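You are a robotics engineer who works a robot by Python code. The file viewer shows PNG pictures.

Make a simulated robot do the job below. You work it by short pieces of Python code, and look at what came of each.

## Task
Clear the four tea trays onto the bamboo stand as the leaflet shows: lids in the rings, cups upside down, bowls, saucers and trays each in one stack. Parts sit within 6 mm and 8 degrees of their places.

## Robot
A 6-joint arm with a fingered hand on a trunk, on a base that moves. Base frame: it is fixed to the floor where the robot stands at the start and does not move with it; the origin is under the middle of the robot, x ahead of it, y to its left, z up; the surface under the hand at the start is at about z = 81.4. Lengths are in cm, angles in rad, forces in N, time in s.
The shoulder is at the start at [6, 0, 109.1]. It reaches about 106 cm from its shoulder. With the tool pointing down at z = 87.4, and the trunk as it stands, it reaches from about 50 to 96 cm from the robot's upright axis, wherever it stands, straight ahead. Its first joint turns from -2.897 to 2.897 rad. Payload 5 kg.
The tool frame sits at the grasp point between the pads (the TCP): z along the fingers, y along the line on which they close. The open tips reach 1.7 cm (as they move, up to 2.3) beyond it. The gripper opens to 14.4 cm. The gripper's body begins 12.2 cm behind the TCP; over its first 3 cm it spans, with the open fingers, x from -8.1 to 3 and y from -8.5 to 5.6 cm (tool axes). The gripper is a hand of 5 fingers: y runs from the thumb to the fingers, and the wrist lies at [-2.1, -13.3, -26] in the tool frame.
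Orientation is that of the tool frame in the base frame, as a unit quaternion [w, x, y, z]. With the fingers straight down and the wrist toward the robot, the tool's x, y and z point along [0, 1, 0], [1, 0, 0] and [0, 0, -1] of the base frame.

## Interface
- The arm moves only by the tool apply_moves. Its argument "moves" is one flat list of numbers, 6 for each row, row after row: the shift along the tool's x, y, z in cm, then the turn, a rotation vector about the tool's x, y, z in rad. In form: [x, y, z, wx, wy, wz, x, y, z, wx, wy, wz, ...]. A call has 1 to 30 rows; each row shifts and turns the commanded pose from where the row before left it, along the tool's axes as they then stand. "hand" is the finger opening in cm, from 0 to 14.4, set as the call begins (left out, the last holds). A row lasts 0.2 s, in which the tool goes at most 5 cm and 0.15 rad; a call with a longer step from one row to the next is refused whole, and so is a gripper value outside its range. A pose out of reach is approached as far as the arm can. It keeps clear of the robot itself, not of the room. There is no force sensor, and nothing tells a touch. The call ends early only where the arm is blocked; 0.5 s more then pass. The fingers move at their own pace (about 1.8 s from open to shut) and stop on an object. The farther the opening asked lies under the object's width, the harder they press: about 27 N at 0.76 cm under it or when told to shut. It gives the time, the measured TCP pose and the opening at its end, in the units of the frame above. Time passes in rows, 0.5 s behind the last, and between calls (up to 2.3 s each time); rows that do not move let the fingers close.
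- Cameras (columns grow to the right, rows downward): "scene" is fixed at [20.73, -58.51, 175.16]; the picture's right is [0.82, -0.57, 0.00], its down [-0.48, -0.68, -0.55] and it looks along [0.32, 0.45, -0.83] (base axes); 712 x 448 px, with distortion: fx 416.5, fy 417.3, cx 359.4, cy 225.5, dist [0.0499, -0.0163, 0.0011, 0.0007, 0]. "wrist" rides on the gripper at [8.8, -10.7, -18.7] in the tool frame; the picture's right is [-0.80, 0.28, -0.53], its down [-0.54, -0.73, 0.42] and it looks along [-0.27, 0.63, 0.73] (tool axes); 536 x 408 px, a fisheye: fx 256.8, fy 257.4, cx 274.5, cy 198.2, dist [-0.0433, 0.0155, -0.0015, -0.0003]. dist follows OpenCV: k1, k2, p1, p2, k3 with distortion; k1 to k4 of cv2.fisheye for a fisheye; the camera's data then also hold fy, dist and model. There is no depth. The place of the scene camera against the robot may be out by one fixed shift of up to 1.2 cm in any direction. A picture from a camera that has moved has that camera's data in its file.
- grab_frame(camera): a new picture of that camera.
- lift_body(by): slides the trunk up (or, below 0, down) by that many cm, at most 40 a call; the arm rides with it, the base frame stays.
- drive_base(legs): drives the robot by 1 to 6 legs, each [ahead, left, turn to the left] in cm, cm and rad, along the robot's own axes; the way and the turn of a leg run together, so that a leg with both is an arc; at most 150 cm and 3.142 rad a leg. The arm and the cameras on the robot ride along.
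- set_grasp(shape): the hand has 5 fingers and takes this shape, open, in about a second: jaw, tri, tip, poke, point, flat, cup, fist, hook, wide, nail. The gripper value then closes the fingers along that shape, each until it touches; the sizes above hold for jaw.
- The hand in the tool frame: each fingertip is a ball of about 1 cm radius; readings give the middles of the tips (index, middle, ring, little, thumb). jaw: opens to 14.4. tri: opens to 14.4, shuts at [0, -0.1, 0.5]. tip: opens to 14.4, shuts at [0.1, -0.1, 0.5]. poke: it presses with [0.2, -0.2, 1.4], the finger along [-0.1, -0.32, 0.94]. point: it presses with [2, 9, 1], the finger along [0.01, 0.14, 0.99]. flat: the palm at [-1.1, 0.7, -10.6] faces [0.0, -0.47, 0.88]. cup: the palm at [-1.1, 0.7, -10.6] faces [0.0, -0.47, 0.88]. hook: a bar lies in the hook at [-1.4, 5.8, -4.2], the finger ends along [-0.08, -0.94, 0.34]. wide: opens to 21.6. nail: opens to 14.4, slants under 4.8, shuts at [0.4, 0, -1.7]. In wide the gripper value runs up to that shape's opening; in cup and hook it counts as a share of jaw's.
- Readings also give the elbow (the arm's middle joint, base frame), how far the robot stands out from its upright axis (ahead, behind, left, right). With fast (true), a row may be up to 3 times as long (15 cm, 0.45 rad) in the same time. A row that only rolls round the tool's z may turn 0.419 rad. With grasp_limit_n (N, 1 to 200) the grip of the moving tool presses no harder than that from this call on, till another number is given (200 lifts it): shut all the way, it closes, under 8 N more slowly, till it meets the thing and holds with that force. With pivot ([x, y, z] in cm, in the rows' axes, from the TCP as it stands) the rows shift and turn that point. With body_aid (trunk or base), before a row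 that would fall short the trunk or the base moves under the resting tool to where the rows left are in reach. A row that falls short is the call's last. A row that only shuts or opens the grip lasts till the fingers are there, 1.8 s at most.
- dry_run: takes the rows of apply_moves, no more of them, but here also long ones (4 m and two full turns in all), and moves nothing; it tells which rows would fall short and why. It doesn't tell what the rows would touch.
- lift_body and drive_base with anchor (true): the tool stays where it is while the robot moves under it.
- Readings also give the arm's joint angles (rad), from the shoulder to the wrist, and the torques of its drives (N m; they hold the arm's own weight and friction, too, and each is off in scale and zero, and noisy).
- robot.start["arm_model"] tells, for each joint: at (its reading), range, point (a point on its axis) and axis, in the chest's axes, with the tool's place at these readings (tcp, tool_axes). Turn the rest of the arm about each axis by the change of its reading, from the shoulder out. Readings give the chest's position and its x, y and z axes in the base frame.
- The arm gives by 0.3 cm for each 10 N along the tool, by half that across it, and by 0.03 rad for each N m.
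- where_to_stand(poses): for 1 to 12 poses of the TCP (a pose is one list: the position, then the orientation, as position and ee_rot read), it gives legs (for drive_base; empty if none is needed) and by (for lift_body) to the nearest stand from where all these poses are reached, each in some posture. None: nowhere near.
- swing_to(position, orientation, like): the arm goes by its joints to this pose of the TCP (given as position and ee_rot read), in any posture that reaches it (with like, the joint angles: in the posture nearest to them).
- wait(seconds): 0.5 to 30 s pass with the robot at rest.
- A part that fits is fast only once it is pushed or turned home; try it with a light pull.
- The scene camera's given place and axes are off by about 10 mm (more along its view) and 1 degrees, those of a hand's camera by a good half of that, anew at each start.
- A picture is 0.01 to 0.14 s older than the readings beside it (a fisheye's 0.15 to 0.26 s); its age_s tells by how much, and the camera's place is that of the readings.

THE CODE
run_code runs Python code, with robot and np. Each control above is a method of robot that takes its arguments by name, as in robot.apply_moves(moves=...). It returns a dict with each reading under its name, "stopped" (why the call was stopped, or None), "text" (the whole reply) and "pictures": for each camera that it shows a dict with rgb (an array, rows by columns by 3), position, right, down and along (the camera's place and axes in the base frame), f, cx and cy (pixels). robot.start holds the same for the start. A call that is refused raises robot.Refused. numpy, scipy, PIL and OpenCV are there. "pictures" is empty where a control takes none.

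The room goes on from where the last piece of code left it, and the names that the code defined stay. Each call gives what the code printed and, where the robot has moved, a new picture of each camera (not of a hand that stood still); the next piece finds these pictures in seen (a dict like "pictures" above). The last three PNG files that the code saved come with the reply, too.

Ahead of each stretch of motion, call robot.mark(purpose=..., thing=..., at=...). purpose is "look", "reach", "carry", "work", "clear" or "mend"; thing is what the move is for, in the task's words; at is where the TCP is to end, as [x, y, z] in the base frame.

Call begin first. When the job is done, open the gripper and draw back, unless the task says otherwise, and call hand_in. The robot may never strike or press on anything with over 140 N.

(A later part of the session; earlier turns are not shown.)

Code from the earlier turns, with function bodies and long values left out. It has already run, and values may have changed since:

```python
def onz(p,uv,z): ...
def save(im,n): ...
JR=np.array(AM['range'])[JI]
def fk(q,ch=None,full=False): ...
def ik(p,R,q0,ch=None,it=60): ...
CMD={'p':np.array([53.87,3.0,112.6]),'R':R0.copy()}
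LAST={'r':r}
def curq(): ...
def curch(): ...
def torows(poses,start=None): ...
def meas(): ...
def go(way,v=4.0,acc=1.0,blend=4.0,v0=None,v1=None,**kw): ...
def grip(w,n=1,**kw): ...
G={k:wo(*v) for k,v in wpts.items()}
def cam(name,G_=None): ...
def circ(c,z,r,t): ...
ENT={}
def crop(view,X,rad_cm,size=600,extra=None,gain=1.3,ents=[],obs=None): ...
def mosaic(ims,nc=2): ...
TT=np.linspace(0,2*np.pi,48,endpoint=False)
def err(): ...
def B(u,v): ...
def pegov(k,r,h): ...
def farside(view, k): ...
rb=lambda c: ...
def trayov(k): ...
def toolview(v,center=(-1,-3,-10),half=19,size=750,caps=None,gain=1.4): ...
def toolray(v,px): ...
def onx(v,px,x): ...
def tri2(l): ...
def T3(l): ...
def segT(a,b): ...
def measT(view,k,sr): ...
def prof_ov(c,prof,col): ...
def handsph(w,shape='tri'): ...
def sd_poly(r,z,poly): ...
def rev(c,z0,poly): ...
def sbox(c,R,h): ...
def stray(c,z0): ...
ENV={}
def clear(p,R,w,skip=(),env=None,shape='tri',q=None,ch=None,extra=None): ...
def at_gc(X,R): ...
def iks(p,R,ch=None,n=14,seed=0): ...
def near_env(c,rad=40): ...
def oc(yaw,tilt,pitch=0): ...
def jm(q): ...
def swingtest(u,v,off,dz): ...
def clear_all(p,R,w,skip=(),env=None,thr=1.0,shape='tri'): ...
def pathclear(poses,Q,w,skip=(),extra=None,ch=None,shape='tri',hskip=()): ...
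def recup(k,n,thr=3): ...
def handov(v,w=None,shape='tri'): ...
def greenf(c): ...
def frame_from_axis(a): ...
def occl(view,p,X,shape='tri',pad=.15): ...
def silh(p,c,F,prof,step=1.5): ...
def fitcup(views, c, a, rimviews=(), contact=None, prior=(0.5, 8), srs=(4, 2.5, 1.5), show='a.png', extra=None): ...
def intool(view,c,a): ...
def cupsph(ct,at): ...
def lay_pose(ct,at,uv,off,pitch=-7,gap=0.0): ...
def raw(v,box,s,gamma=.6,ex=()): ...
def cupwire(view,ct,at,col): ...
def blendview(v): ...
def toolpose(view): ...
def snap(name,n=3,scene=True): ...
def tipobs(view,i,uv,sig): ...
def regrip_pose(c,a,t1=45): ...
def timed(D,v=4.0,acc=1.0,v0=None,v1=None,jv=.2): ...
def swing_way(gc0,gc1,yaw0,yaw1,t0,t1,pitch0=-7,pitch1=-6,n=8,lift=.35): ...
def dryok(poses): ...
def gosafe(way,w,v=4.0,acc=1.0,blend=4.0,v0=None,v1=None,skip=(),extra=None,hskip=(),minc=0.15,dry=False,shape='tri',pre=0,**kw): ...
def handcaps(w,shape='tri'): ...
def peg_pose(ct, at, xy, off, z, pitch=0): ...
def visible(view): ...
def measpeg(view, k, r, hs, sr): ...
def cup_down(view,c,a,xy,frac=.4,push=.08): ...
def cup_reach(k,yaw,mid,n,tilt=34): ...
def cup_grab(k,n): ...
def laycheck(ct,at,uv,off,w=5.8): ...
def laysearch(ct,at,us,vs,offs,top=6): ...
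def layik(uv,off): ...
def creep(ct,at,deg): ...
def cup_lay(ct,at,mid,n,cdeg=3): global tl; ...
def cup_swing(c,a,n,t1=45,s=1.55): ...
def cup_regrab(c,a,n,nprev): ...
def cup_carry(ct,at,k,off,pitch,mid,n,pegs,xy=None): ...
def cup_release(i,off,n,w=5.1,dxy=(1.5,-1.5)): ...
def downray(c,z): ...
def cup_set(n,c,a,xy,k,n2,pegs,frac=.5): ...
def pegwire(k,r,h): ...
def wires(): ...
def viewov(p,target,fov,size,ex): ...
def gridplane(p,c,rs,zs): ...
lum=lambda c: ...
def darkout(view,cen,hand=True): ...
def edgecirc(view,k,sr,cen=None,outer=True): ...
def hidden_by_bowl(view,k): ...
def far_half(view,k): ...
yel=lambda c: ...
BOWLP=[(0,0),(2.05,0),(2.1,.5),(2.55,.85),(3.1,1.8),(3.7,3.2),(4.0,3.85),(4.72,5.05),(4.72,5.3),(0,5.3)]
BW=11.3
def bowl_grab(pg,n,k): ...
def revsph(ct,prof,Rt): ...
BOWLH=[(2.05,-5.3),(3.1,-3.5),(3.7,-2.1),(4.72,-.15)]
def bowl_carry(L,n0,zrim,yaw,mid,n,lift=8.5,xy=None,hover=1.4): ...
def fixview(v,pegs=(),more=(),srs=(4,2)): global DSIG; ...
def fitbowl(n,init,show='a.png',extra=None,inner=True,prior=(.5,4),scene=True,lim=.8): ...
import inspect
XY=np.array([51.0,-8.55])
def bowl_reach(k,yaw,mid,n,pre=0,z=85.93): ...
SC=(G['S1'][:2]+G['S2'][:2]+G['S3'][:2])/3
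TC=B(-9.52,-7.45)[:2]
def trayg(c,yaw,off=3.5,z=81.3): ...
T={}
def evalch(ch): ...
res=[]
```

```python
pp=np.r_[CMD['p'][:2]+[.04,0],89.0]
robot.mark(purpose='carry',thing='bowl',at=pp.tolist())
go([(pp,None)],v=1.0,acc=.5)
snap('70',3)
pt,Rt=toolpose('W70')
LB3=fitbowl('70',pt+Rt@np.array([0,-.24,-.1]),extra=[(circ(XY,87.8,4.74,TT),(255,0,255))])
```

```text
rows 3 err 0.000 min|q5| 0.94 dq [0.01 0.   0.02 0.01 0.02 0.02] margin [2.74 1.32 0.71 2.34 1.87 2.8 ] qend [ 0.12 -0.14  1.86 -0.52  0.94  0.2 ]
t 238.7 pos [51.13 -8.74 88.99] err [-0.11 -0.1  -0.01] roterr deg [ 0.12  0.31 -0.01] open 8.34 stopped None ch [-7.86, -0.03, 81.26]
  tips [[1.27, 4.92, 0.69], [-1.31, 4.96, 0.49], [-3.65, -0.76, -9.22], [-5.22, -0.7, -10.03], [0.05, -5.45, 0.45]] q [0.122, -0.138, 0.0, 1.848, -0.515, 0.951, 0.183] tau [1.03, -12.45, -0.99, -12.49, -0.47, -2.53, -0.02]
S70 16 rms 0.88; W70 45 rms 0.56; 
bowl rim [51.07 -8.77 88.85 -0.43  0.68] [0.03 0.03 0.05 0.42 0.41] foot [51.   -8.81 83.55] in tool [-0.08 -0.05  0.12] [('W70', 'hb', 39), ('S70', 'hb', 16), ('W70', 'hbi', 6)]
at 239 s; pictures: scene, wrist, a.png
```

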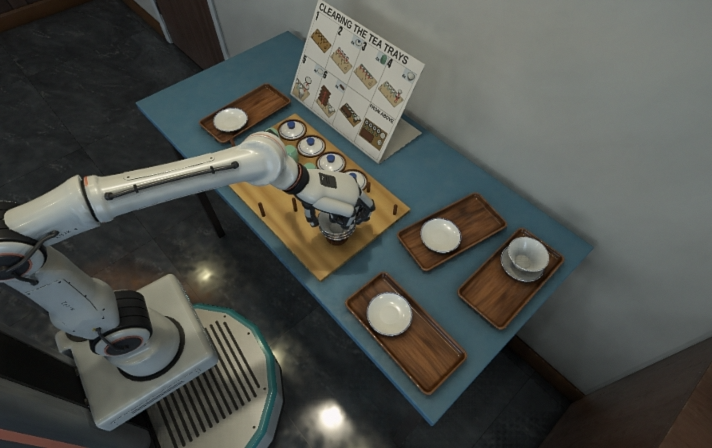

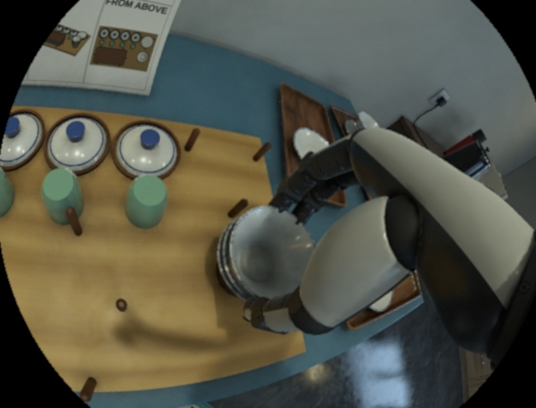

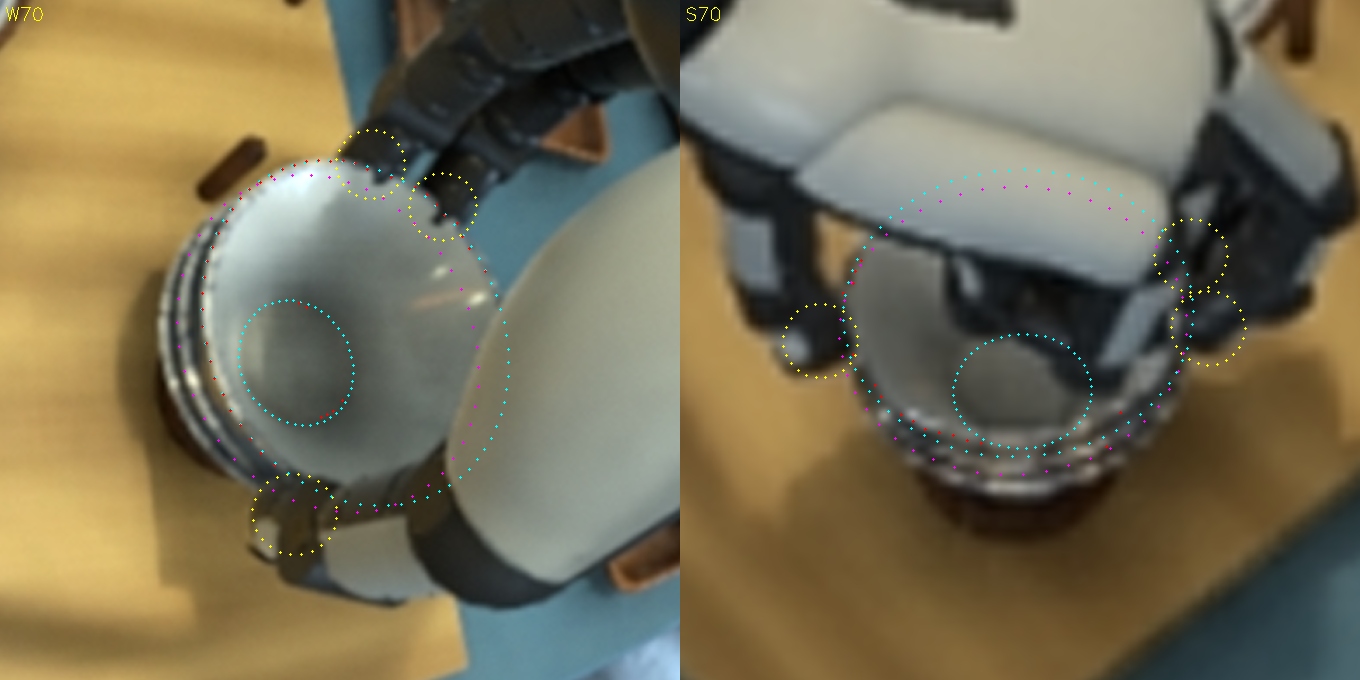

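```python
robot.mark(purpose='clear',thing='bowl',at=(CMD['p']+[0,0,14]).tolist())
grip(BW,1)
assert LAST['r']['opening']>11
e0=err(); ch0=curch()
r=robot.lift_body(by=14); LAST['r']=r; print(r['text'])
snap('71',3)
```

```text
t 240.4 pos [51.12 -8.73 88.98] err [-0.12 -0.09 -0.02] roterr deg [ 0.22  0.37 -0.  ] open 11.53 stopped None ch [-7.86, -0.03, 81.26]
  tips [[1.29, 6.65, 0.66], [-1.16, 6.57, 0.59], [-3.42, -1.03, -8.06], [-5.12, -1.29, -8.91], [-0.04, -6.8, 0.55]] q [0.122, -0.138, 0.0, 1.847, -0.515, 0.953, 0.182] tau [0.86, -12.85, -1.12, -12.97, -0.5, -2.72, -0.12]
time: 242.6
position: [51.26, -8.77, 103.06]
ee_rot: [0.006, 0.843, 0.538, 0.004]
opening: 11.53
shape: tri
fingertips: [[1.29, 6.65, 0.66], [-1.16, 6.57, 0.59], [-3.45, -1.0, -7.77], [-5.07, -1.21, -8.75], [-0.04, -6.8, 0.55]]
joint angles: [0.122, -0.14, 0.0, 1.852, -0.515, 0.946, 0.187]
joint torques: [1.2, -13.36, -0.85, -12.9, -0.52, -2.65, -0.1]
elbow: [-3.02, 0.22, 130.56]
trunk travel left (down, up): [-36.1, 22.9]
robot x, y, heading: [-7.53, -0.24, 0.001]
stands out: [68.5, 31.9, 31.9, 31.9]
chest position: [-7.93, 0.08, 95.11]
chest axes: [[1.0, 0.0, -0.0006], [0.0, 1.0, -0.0002], [0.0006, 0.0002, 1.0]]
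at 243 s; pictures: scene, wrist
```

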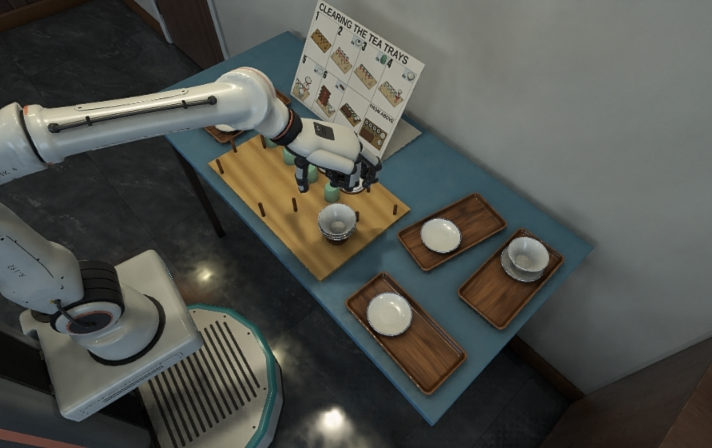

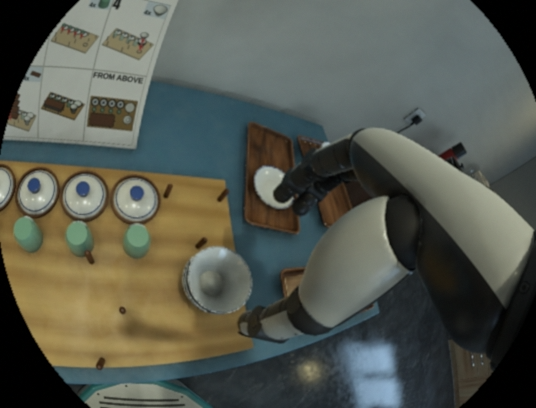

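```python
fixview('W71',pegs=())
Ls=fitbowl('71',np.r_[XY,88.9],extra=[(circ(XY,87.8,4.74,TT),(255,0,255)),(circ(XY,86.7,4.74,TT),(255,0,255))])
p=cam('S71')
for uv in [(430,422),(300,287),(200,172),(137,103),(592,249)]: print(uv,onz(p,np.array([uv],float),80.1))
for uv in [(222,236)]: print('leg foot',onz(p,np.array([uv],float),0))
```

```text
W71 175 rms 0.25; 
W71 [-0.09  0.04  0.06 -0.1   0.13  0.07] tool shift [-0.04 -0.   -0.1 ] [('T2', 8), ('T3', 9), ('T4', 5), ('S1', 6), ('S2', 3), ('S3', 3), ('C1C2', 20), ('C2C3', 11), ('C3C4', 14), ('L2', 32), ('L3', 32), ('L4', 32)]
S71 65 rms 0.46; W71 88 rms 0.46; 
bowl rim [51.08 -8.72 89.14 -0.07  1.69] [0.01 0.01 0.02 0.32 0.36] foot [50.92 -8.72 83.84] in tool [-0.02 -0.36 13.77] [('W71', 'hb', 70), ('S71', 'hb', 65), ('W71', 'hbi', 18)]
(430, 422) [[ 42.52 -55.91  80.1 ]]
(300, 287) [[ 35.82 -15.2   80.1 ]]
(200, 172) [[30.57 32.56 80.1 ]]
(137, 103) [[25.75 70.99 80.1 ]]
(592, 249) [[103.14 -48.38  80.1 ]]
leg foot [[30.45 66.89  0.  ]]
at 243 s; pictures: a.png
```

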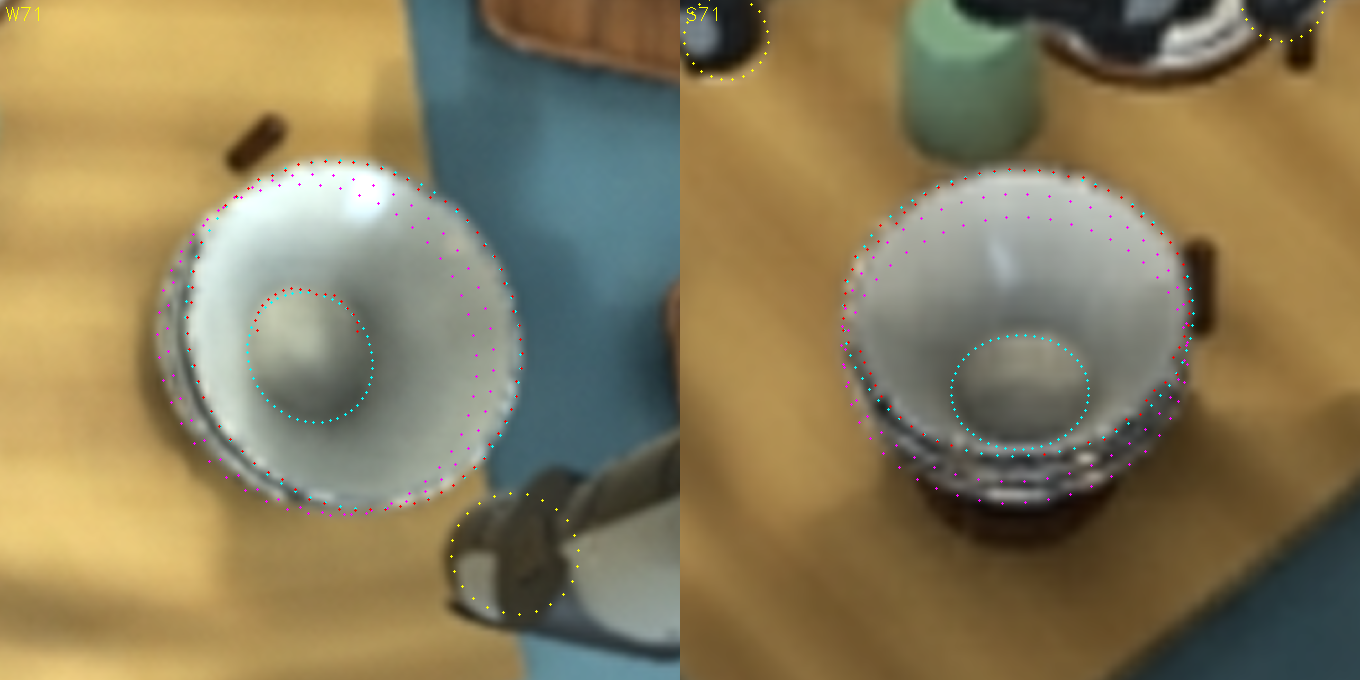

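```python
ENV['stack2']=rev([51.05,-8.68],83.8,BOWLP); ENV['stack1']=rev([51.05,-8.6],82.6,BOWLP)
robot.mark(purpose='reach',thing='bowl',at=[84.2,-41.4,86.5])
r=robot.drive_base(legs=[[7,-10,0]]); LAST['r']=r; print(r['text'])
snap('72',3)
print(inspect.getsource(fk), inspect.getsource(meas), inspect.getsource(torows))
```

```text
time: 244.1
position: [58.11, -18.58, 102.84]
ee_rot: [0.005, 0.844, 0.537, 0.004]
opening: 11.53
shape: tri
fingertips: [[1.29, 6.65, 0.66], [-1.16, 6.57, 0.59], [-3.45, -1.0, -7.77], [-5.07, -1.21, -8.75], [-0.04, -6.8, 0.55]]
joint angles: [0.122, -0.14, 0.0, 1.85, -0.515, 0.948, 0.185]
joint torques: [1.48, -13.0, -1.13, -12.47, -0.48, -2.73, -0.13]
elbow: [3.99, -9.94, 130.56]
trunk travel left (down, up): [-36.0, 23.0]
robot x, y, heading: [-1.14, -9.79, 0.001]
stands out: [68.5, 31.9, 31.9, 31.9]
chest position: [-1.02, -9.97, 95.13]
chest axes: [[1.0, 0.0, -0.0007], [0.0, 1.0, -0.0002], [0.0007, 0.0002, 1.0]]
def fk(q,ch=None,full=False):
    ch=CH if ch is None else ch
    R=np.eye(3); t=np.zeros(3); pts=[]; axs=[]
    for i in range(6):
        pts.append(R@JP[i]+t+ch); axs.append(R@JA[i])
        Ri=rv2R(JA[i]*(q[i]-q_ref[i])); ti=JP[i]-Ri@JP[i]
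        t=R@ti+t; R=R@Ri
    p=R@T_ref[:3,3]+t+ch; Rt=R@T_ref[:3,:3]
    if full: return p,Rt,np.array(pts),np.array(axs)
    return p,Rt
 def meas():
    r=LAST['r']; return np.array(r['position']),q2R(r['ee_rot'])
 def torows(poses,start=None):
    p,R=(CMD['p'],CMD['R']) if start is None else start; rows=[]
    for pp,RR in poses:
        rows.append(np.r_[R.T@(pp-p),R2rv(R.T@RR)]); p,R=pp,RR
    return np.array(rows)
at 244 s; pictures: scene, wrist
```

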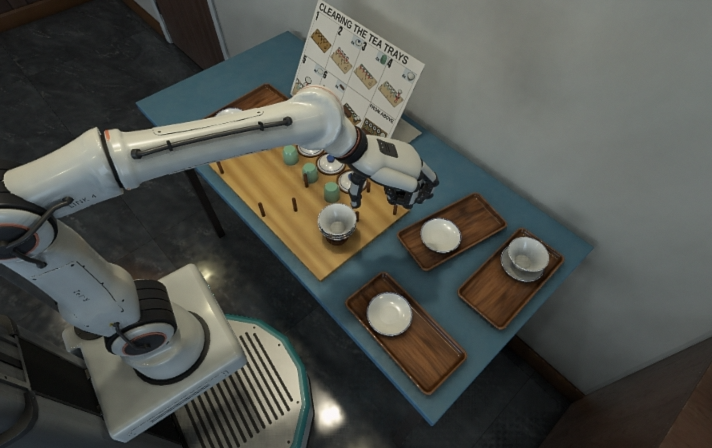

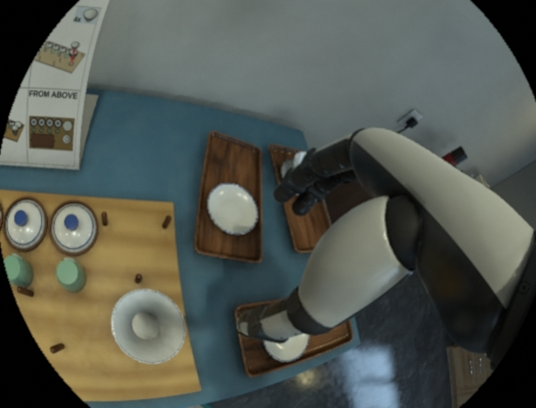

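```python
fixview('W72',pegs=())
CMD['p']=np.array([58.13,-18.6,102.95])
print(fk(curq(),curch())[0])
pg=bowl_reach('C',-25,[],'73')
LC=fitbowl('73',np.r_[G['wC'],86.52])
```

```text
W72 125 rms 0.29; 
W72 [ 0.06 -0.12 -0.16  0.    0.09 -0.06] tool shift [0.03 0.02 0.23] [('S1', 6), ('S2', 6), ('S3', 6), ('C1C2', 14), ('C2C3', 21), ('C3C4', 7), ('L3', 25), ('L4', 40)]
[ 58.09 -18.76 103.12]
[(0.95, 'bC', 'thumb')]
rows 13 err 0.000 min|q5| 0.85 dq [0.04 0.15 0.21 0.04 0.08 0.06] margin [2.47 1.14 0.62 2.35 1.78 2.77] qend [ 0.39  0.91  0.73 -0.29  0.98 -0.2 ]
clear [12.32, 12.3, 12.73, 14.18, 14.73, 11.57, 9.36, 8.15, 7.1, 6.28, 4.06, 2.38, 1.72] (1.72, 'bC', 'thumb')
t 247.9 pos [ 84.19 -41.44  88.89] err [-0.11 -0.01 -0.19] roterr deg [ 0.03  0.25 -0.01] open 11.53 stopped None ch [-0.9, -9.92, 95.18]
  tips [[1.29, 6.65, 0.66], [-1.16, 6.57, 0.59], [-3.45, -1.0, -7.77], [-5.07, -1.21, -8.75], [-0.04, -6.8, 0.55]] q [0.398, 0.901, 0.0, 0.745, -0.291, 0.977, -0.208] tau [1.26, -32.41, -0.69, -12.94, -0.04, -2.46, -0.06]
S73 39 rms 0.52; W73 59 rms 0.40; 
bowl rim [ 83.87 -41.33  86.57   0.75   0.19] [0.02 0.02 0.04 0.28 0.27] foot [ 83.85 -41.26  81.27] in tool [-0.05 -0.36  2.31] [('W73', 'hb', 49), ('S73', 'hb', 39), ('W73', 'hbi', 10)]
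at 248 s; pictures: scene, wrist, a.png
```

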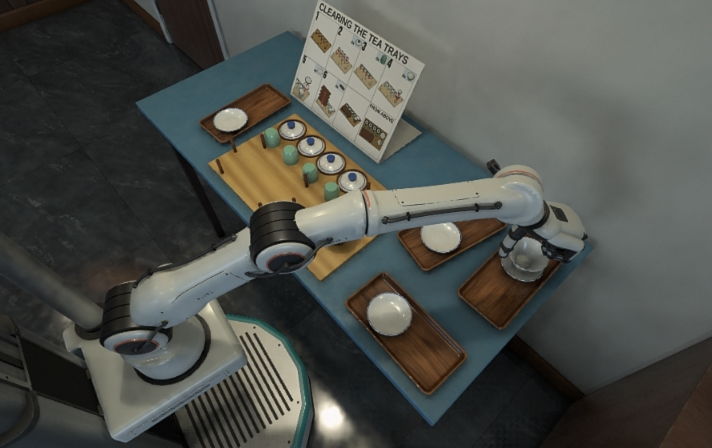

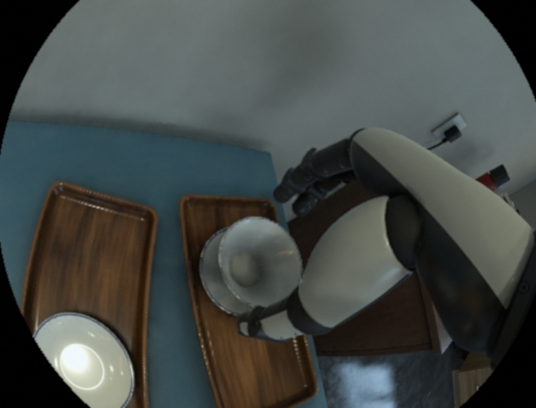

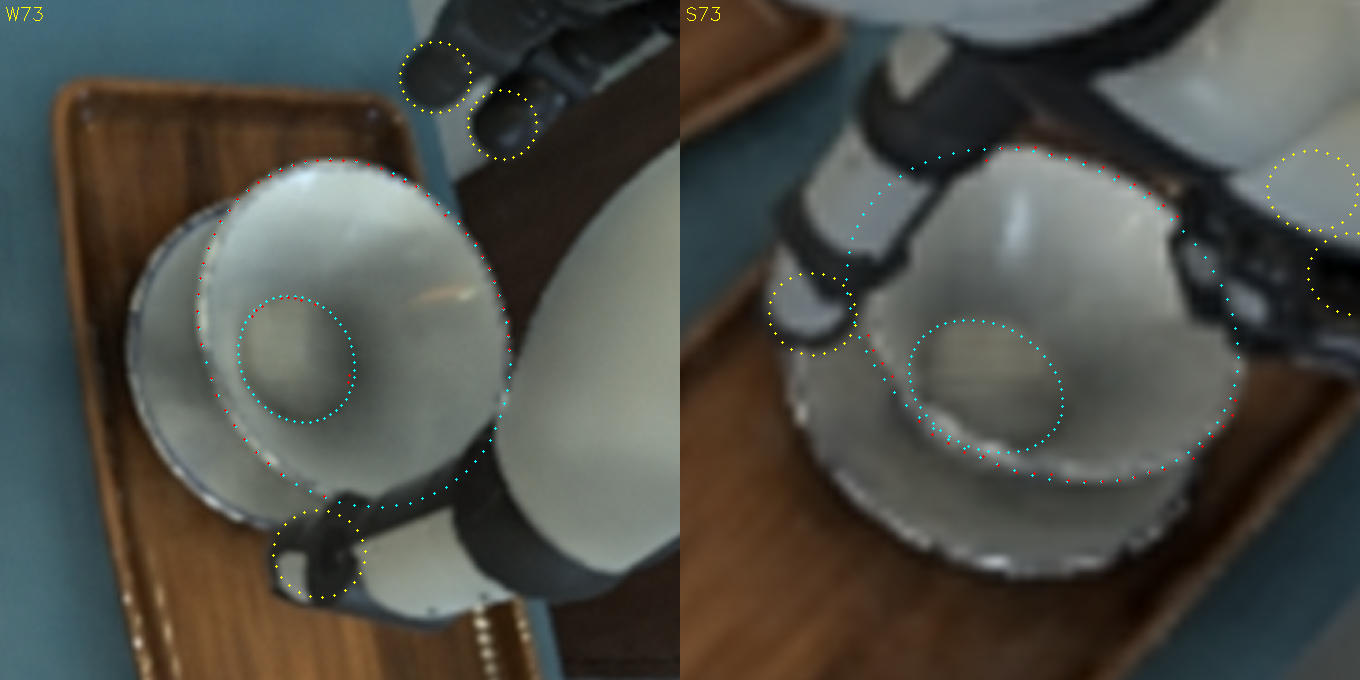

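```python
pg=np.array([84.05,-41.42,86.48]); G['wC']=np.array([83.95,-41.35])
LC=bowl_grab(pg,'74','C')
```

```text
rows 4 err 0.000 min|q5| 0.90 dq [0.   0.   0.03 0.01 0.03 0.01] margin [2.46 1.16 0.71 2.57 1.89 2.79] qend [ 0.4   0.9   0.81 -0.27  0.9  -0.18]
t 249.0 pos [ 84.07 -41.32  86.5 ] err [-0.07  0.1  -0.13] roterr deg [ 0.12  0.31 -0.01] open 11.53 stopped None ch [-0.9, -9.93, 95.18]
  tips [[1.29, 6.65, 0.66], [-1.16, 6.57, 0.59], [-3.45, -1.0, -7.77], [-5.07, -1.21, -8.75], [-0.04, -6.8, 0.55]] q [0.398, 0.894, 0.0, 0.813, -0.271, 0.902, -0.182] tau [1.38, -33.19, -0.73, -12.65, 0.03, -2.73, 0.0]
t 250.9 pos [ 84.06 -41.32  86.51] err [-0.08  0.1  -0.12] roterr deg [ 0.12  0.31 -0.01] open 8.55 stopped None ch [-0.9, -9.93, 95.17]
  tips [[1.25, 4.81, 0.62], [-1.26, 4.91, 0.59], [-3.46, -0.95, -7.95], [-5.07, -1.21, -8.75], [-0.03, -5.89, 0.42]] q [0.398, 0.894, 0.0, 0.815, -0.271, 0.902, -0.182] tau [1.25, -33.87, -0.61, -12.48, 0.12, -2.69, -0.07]
S74 21 rms 0.40; W74 58 rms 0.49; 
bowl rim [ 83.64 -41.17  86.52   0.46  -0.9 ] [0.03 0.03 0.05 0.34 0.28] foot [ 83.72 -41.13  81.22] in tool [-0.06 -0.45 -0.02] [('W74', 'hb', 41), ('S74', 'hb', 21), ('W74', 'hbi', 17)]
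at 251 s; pictures: scene, wrist, a.png
```

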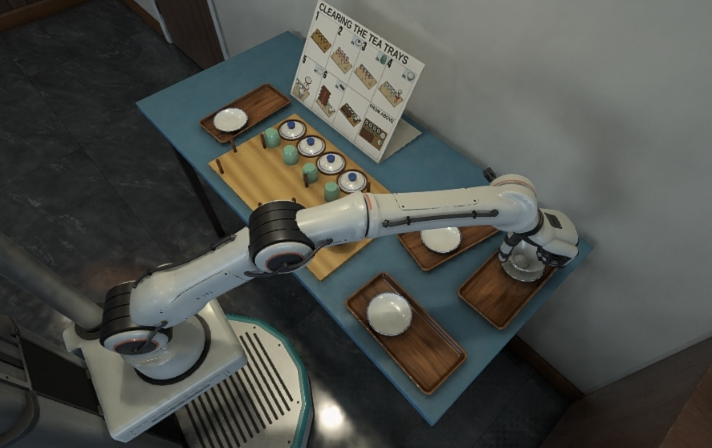

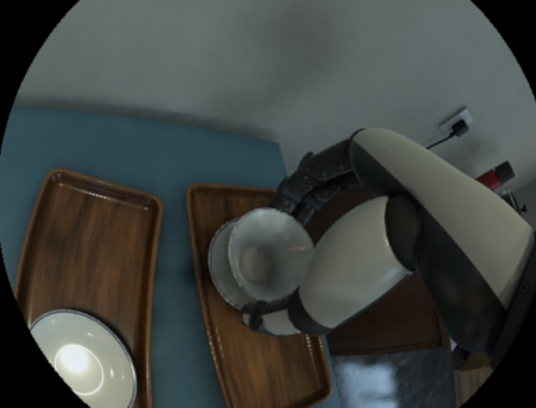

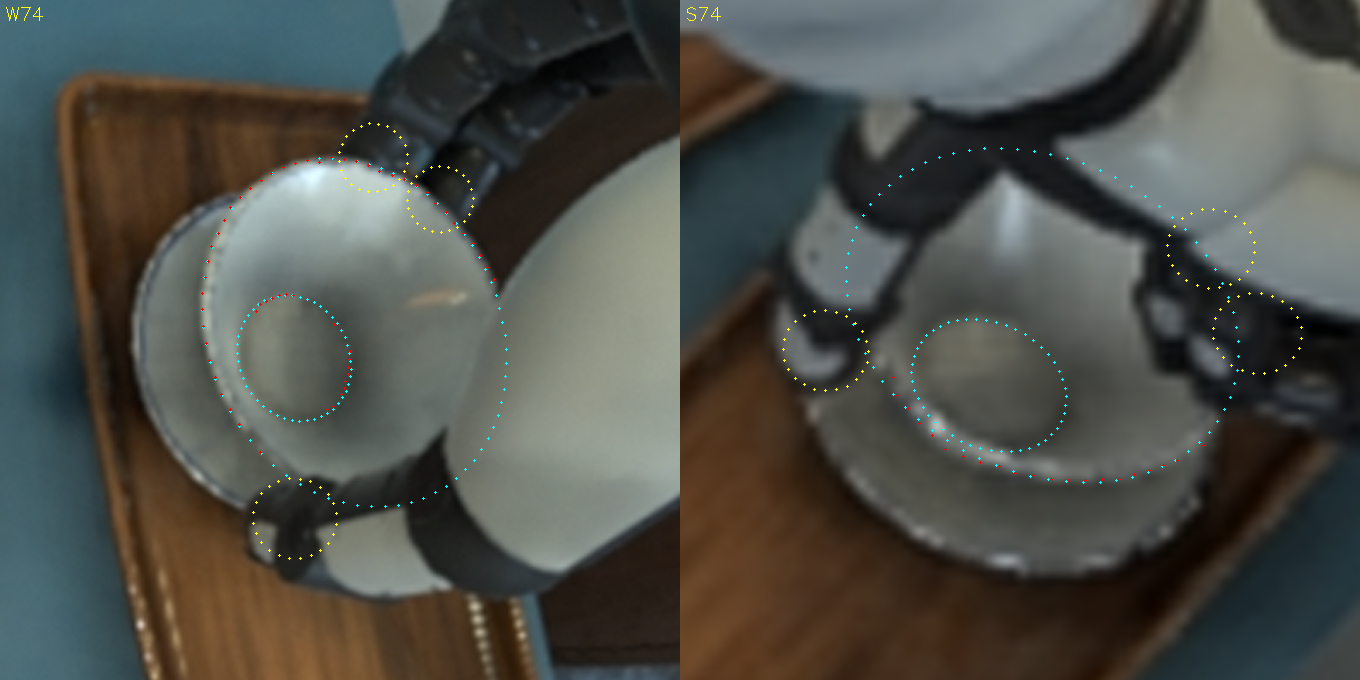

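```python
XY=np.array([51.0,-8.66])
pt,Rt=toolpose('W74'); ct=np.array([0,-.3,-.05]); Rp=oc(-25,0,-1); pp=np.r_[XY,90.3]-Rp@ct
robot.mark(purpose='carry',thing='bowl',at=pp.tolist())
way=[(CMD['p']+[0,0,6.5],None,3),(np.r_[pp[:2],98.0],Rp,3.5),(pp+[0,0,1.3],Rp)]
gosafe(way,8.8,v=3.8,acc=.7,extra=revsph(ct,BOWLH,Rp))
snap('75',4); fixview('W75',pegs=()); pt,Rt=toolpose('W75')
LC2=fitbowl('75',pt+Rt@ct,extra=[(circ(XY,89.1,4.74,TT),(255,0,255))])
```

```text
rows 21 err 0.000 min|q5| 0.74 dq [0.07 0.12 0.18 0.06 0.08 0.08] margin [2.46 1.16 0.3  2.07 1.82 2.24] qend [-0.15 -0.28  2.26 -0.79  0.78  0.77]
clear [3.18, 4.36, 6.18, 8.51, 9.6, 9.93, 10.32, 10.61, 10.99, 11.45, 11.83, 9.86, 7.52, 6.29, 6.46, 6.83, 6.51, 4.37, 2.57, 1.42, 0.89] (0.89, 'stack2', 'thumb')
held  [-0.43, 0.74, 2.56, 4.85, 5.85, 6.18, 7.06, 6.98, 7.32, 7.7, 8.08, 8.62, 7.96, 5.03, 2.95, 3.22, 2.9, 0.74, -1.08, -1.5, -1.6] (-1.6, 'stack1')
t 256.2 pos [51.14 -8.72 91.54] err [-0.13  0.07 -0.02] roterr deg [ 0.09  0.15 -0.  ] open 8.25 stopped None ch [-1.03, -9.98, 95.14]
  tips [[1.34, 4.65, 0.64], [-1.28, 4.75, 0.51], [-3.62, -0.72, -9.31], [-5.32, -0.71, -9.9], [0.02, -5.67, 0.59]] q [-0.15, -0.278, 0.0, 2.258, -0.778, 0.78, 0.75] tau [1.47, -9.44, -1.16, -12.16, -0.87, -2.18, -0.15]
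W75 167 rms 0.61; 
W75 [-0.05 -0.04 -0.16 -0.07  0.23 -0.04] tool shift [-0.07  0.06  0.15] [('T2', 5), ('T3', 9), ('T4', 2), ('S1', 6), ('S2', 2), ('S3', 3), ('C1C2', 18), ('C2C3', 9), ('C3C4', 12), ('L2', 23), ('L3', 41), ('L4', 37)]
S75 14 rms 0.39; W75 56 rms 0.46; 
bowl rim [50.76 -8.56 91.78  0.99 -0.73] [0.03 0.02 0.04 0.32 0.32] foot [50.82 -8.47 86.48] in tool [-0.06 -0.36 -0.05] [('W75', 'hb', 39), ('S75', 'hb', 14), ('W75', 'hbi', 17)]
at 256 s; pictures: scene, wrist, a.png
```

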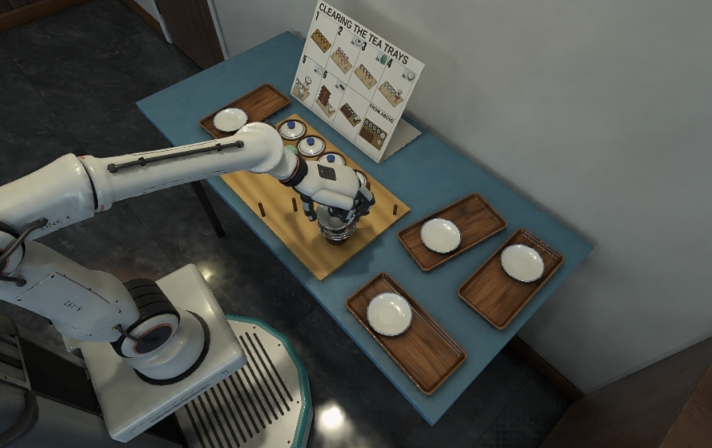

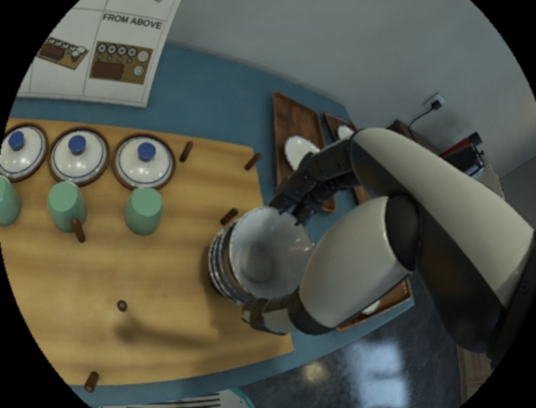

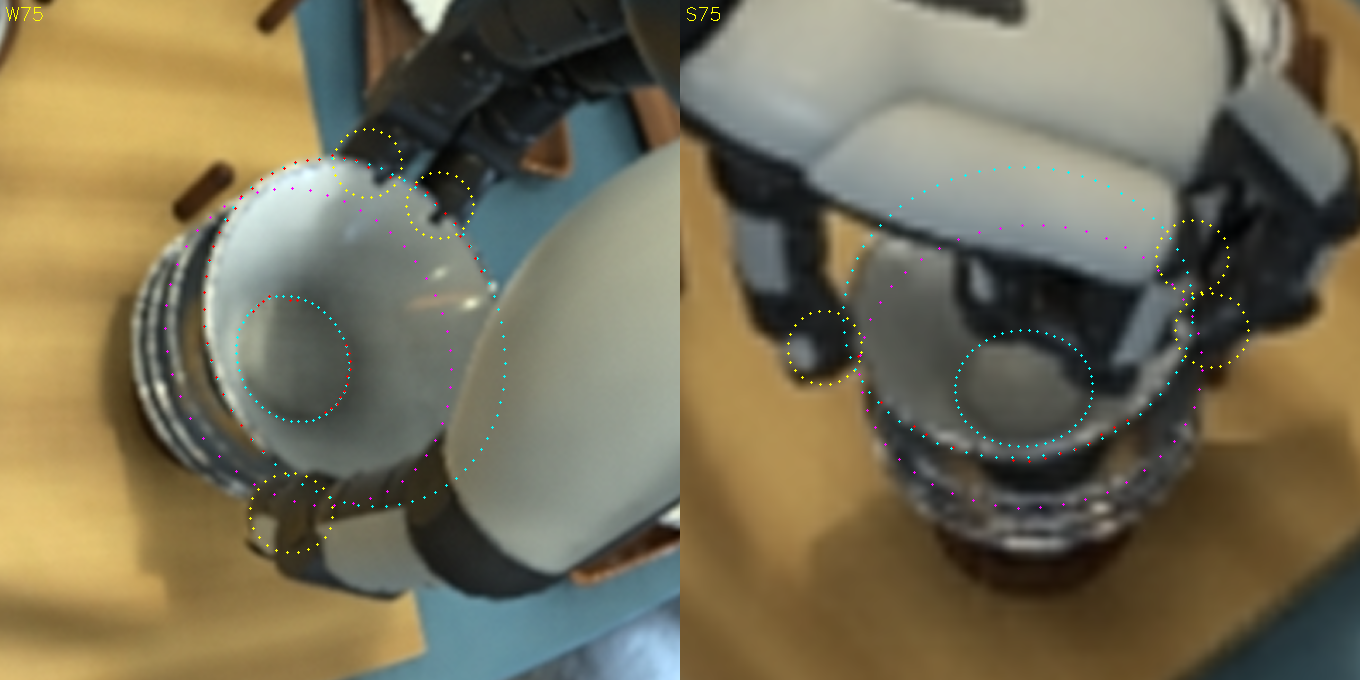

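```python
pp=np.r_[CMD['p'][:2]+[.1,-.02],90.2]
go([(pp,None)],v=1.0,acc=.5)
assert abs(err()[2])<.35
robot.mark(purpose='clear',thing='bowl',at=(CMD['p']+[0,0,6]).tolist())
grip(BW+.3,1)
snap('76',3); fixview('W76',pegs=())
LC3=fitbowl('76',np.r_[XY,90.3],extra=[(circ(XY,89.1,4.74,TT),(255,0,255))])
print([ (k,ENT[k]) for k in ENT if k[0] in 'sy'][:12]); print({k:G[k] for k in G if k[0] in 'sy' or k in('rs','zs','ry','zy')})
```

```text
rows 3 err 0.000 min|q5| 0.74 dq [0.   0.01 0.01 0.02 0.02 0.03] margin [2.71 1.19 0.29 2.06 2.08 2.19] qend [-0.15 -0.26  2.28 -0.81  0.74  0.81]
t 257.1 pos [51.31 -8.75 90.25] err [-0.06  0.06  0.05] roterr deg [ 0.09  0.15 -0.  ] open 8.25 stopped None ch [-1.03, -9.98, 95.15]
  tips [[1.34, 4.65, 0.64], [-1.28, 4.75, 0.51], [-3.62, -0.72, -9.31], [-5.32, -0.71, -9.9], [0.02, -5.67, 0.59]] q [-0.148, -0.26, 0.0, 2.276, -0.792, 0.745, 0.792] tau [0.62, -9.18, -0.72, -12.18, -0.91, -1.93, -0.1]
t 258.8 pos [51.33 -8.71 90.22] err [-0.04  0.1   0.02] roterr deg [ 0.09  0.15 -0.  ] open 11.71 stopped None ch [-1.03, -9.97, 95.15]
  tips [[1.19, 6.71, 0.56], [-1.34, 6.82, 0.64], [-3.49, -1.01, -8.04], [-5.24, -1.2, -8.82], [0.03, -7.0, 0.6]] q [-0.15, -0.258, 0.0, 2.276, -0.796, 0.744, 0.796] tau [0.82, -9.34, -0.03, -11.66, -0.89, -1.92, -0.03]
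W76 160 rms 0.60; 
W76 [-0.01 -0.04 -0.03 -0.04  0.2  -0.01] tool shift [-0.01 -0.04  0.07] [('T2', 5), ('T3', 8), ('S1', 6), ('S2', 2), ('S3', 2), ('C1C2', 17), ('C2C3', 9), ('C3C4', 12), ('L2', 19), ('L3', 41), ('L4', 39)]
S76 19 rms 0.38; W76 59 rms 0.53; 
bowl rim [51.12 -8.62 90.36  1.71  1.43] [0.02 0.02 0.04 0.3  0.28] foot [50.99 -8.46 85.06] in tool [ 0.04 -0.27 -0.07] [('W76', 'hb', 41), ('S76', 'hb', 19), ('W76', 'hbi', 18)]
[('yL', {'fn': <function <lambda> at 0x7f33b9d9a840>, 't': array([0.02, 0.13, 0.23, 0.34, 0.45, 0.55, 0.66, 0.77, 0.87, 0.98, 1.02, 1.5 , 1.98, 2.02, 2.07, 2.11, 2.16, 2.2 , 2.25, 2.29, 2.34, 2.39, 2.43, 2.48, 2.52, 2.57, 2.61,
       2.66, 2.71, 2.75, 2.8 , 2.84, 2.89, 2.93, 2.98, 3.02, 3.5 , 3.98, 4.02, 4.13, 4.23, 4.34, 4.45, 4.55, 4.66, 4.77, 4.87, 4.98, 5.02, 5.5 , 5.98, 6.02, 6.07, 6.11,
       6.16, 6.2 , 6.25, 6.29, 6.34, 6.39, 6.43, 6.48, 6.52, 6.57, 6.61, 6.66, 6.71, 6.75, 6.8 , 6.84, 6.89, 6.93, 6.98, 7.02, 7.5 , 7.98]), 'kind': 'c'}), ('yA', {'fn': <function <lambda> at 0x7f33b9d9a700>, 't': array([0.02, 0.13, 0.23, 0.34, 0.45, 0.55, 0.66, 0.77, 0.87, 0.98, 1.02, 1.5 , 1.98, 2.02, 2.07, 2.11, 2.16, 2.2 , 2.25, 2.29, 2.34, 2.39, 2.43, 2.48, 2.52, 2.57, 2.61,
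       2.66, 2.71, 2.75, 2.8 , 2.84, 2.89, 2.93, 2.98, 3.02, 3.5 , 3.98, 4.02, 4.13, 4.23, 4.34, 4.45, 4.55, 4.66, 4.77, 4.87, 4.98, 5.02, 5.5 , 5.98, 6.02, 6.07, 6.11,
       6.16, 6.2 , 6.25, 6.29, 6.34, 6.39, 6.43, 6.48, 6.52, 6.57, 6.61, 6.66, 6.71, 6.75, 6.8 , 6.84, 6.89, 6.93, 6.98, 7.02, 7.5 , 7.98]), 'kind': 'c'}), ('yB', {'fn': <function <lambda> at 0x7f33b9d9a660>, 't': array([0.02, 0.13, 0.23, 0.34, 0.45, 0.55, 0.66, 0.77, 0.87, 0.98, 1.02, 1.5 , 1.98, 2.02, 2.07, 2.11, 2.16, 2.2 , 2.25, 2.29, 2.34, 2.39, 2.43, 2.48, 2.52, 2.57, 2.61,
       2.66, 2.71, 2.75, 2.8 , 2.84, 2.89, 2.93, 2.98, 3.02, 3.5 , 3.98, 4.02, 4.13, 4.23, 4.34, 4.45, 4.55, 4.66, 4.77, 4.87, 4.98, 5.02, 5.5 , 5.98, 6.02, 6.07, 6.11,
       6.16, 6.2 , 6.25, 6.29, 6.34, 6.39, 6.43, 6.48, 6.52, 6.57, 6.61, 6.66, 6.71, 6.75, 6.8 , 6.84, 6.89, 6.93, 6.98, 7.02, 7.5 , 7.98]), 'kind': 'c'}), ('yC', {'fn': <function <lambda> at 0x7f33b9d9a980>, 't': array([0.02, 0.13, 0.23, 0.34, 0.45, 0.55, 0.66, 0.77, 0.87, 0.98, 1.02, 1.5 , 1.98, 2.02, 2.07, 2.11, 2.16, 2.2 , 2.25, 2.29, 2.34, 2.39, 2.43, 2.48, 2.52, 2.57, 2.61,
       2.66, 2.71, 2.75, 2.8 , 2.84, 2.89, 2.93, 2.98, 3.02, 3.5 , 3.98, 4.02, 4.13, 4.23, 4.34, 4.45, 4.55, 4.66, 4.77, 4.87, 4.98, 5.02, 5.5 , 5.98, 6.02, 6.07, 6.11,
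       6.16, 6.2 , 6.25, 6.29, 6.34, 6.39, 6.43, 6.48, 6.52, 6.57, 6.61, 6.66, 6.71, 6.75, 6.8 , 6.84, 6.89, 6.93, 6.98, 7.02, 7.5 , 7.98]), 'kind': 'c'}), ('sL', {'fn': <function addcirc.<locals>.<lambda> at 0x7f33b9d63100>, 't': array([0.  , 0.13, 0.26, 0.39, 0.52, 0.65, 0.79, 0.92, 1.05, 1.18, 1.31, 1.44, 1.57, 1.7 , 1.83, 1.96, 2.09, 2.23, 2.36, 2.49, 2.62, 2.75, 2.88, 3.01, 3.14, 3.27, 3.4 ,
       3.53, 3.67, 3.8 , 3.93, 4.06, 4.19, 4.32, 4.45, 4.58, 4.71, 4.84, 4.97, 5.11, 5.24, 5.37, 5.5 , 5.63, 5.76, 5.89, 6.02, 6.15]), 'kind': 'c'}), ('sA', {'fn': <function addcirc.<locals>.<lambda> at 0x7f33b9d63920>, 't': array([0.  , 0.13, 0.26, 0.39, 0.52, 0.65, 0.79, 0.92, 1.05, 1.18, 1.31, 1.44, 1.57, 1.7 , 1.83, 1.96, 2.09, 2.23, 2.36, 2.49, 2.62, 2.75, 2.88, 3.01, 3.14, 3.27, 3.4 ,
       3.53, 3.67, 3.8 , 3.93, 4.06, 4.19, 4.32, 4.45, 4.58, 4.71, 4.84, 4.97, 5.11, 5.24, 5.37, 5.5 , 5.63, 5.76, 5.89, 6.02, 6.15]), 'kind': 'c'}), ('sB', {'fn': <function addcirc.<locals>.<lambda> at 0x7f33b9d63ba0>, 't': array([0.  , 0.13, 0.26, 0.39, 0.52, 0.65, 0.79, 0.92, 1.05, 1.18, 1.31, 1.44, 1.57, 1.7 , 1.83, 1.96, 2.09, 2.23, 2.36, 2.49, 2.62, 2.75, 2.88, 3.01, 3.14, 3.27, 3.4 ,
       3.53, 3.67, 3.8 , 3.93, 4.06, 4.19, 4.32, 4.45, 4.58, 4.71, 4.84, 4.97, 5.11, 5.24, 5.37, 5.5 , 5.63, 5.76, 5.89, 6.02, 6.15]), 'kind': 'c'}), ('sC', {'fn': <function addcirc.<locals>.<lambda> at 0x7f33b9d616c0>, 't': array([0.  , 0.13, 0.26, 0.39, 0.52, 0.65, 0.79, 0.92, 1.05, 1.18, 1.31, 1.44, 1.57, 1.7 , 1.83, 1.96, 2.09, 2.23, 2.36, 2.49, 2.62, 2.75, 2.88, 3.01, 3.14, 3.27, 3.4 ,
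       3.53, 3.67, 3.8 , 3.93, 4.06, 4.19, 4.32, 4.45, 4.58, 4.71, 4.84, 4.97, 5.11, 5.24, 5.37, 5.5 , 5.63, 5.76, 5.89, 6.02, 6.15]), 'kind': 'c'})]
{'scn': array([ 0.95,  0.46,  1.92, -0.25,  0.51, -0.47]), 'yL': array([52.5 , 46.72, 10.65]), 'yA': array([ 49.83, -37.8 , -83.8 ]), 'yB': array([ 76.84, -24.09,  -3.82]), 'yC': array([ 79.89, -42.25,   9.  ]), 'zs': array([82.33]), 'rs': array([5.26]), 'sL': array([46.6 , 45.32]), 'sA': array([ 48.99, -33.43]), 'sB': array([ 72.71, -23.95]), 'sC': array([ 84.09, -41.38])}
at 259 s; pictures: scene, wrist, a.png
```

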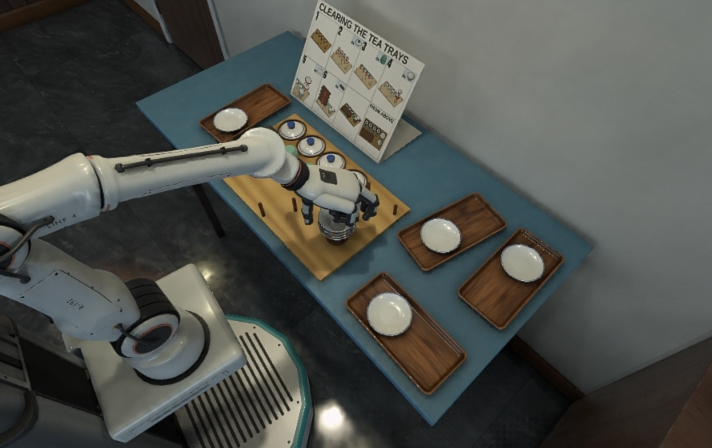

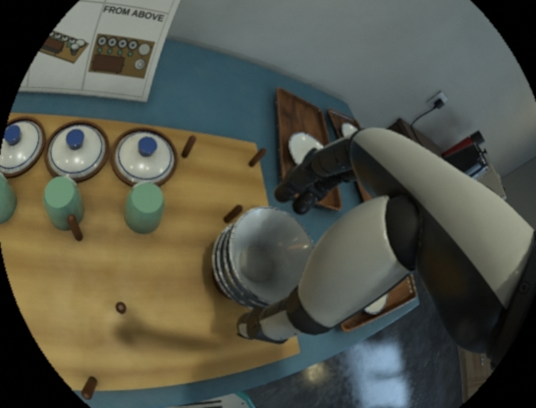

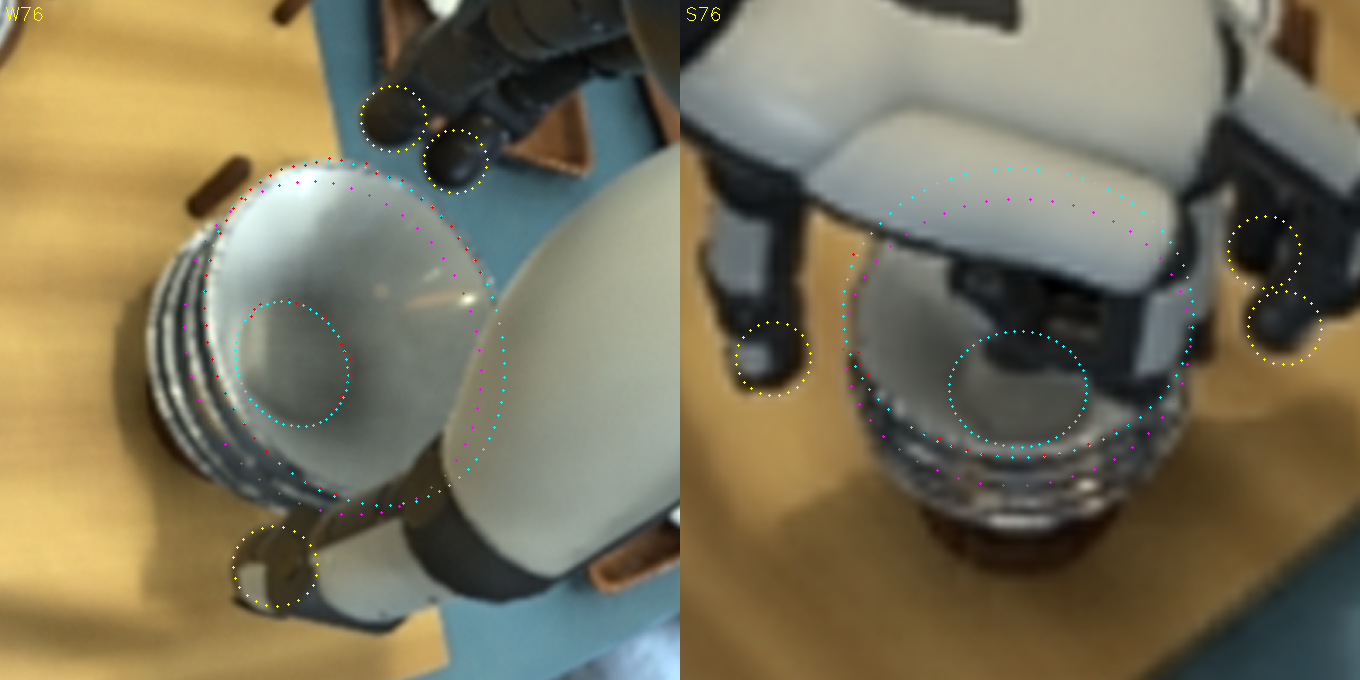

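```python
ENV['stack3']=rev([51.05,-8.65],85.05,BOWLP)
save(mosaic([crop('W72',np.r_[G['sB'],81.8],9,680,[],ents=['sB','yB'],gain=1.3),crop('W73',np.r_[G['sB'],81.8],9,680,[],ents=['sB','yB'],gain=1.5)]),'a.png')
save(mosaic([crop('S76',np.r_[G['s'+k],81.8],8,450,[],ents=['s'+k,'y'+k],gain=1.2) for k in 'LABC']),'b.png')
```

```text
at 259 s; pictures: a.png, b.png
```

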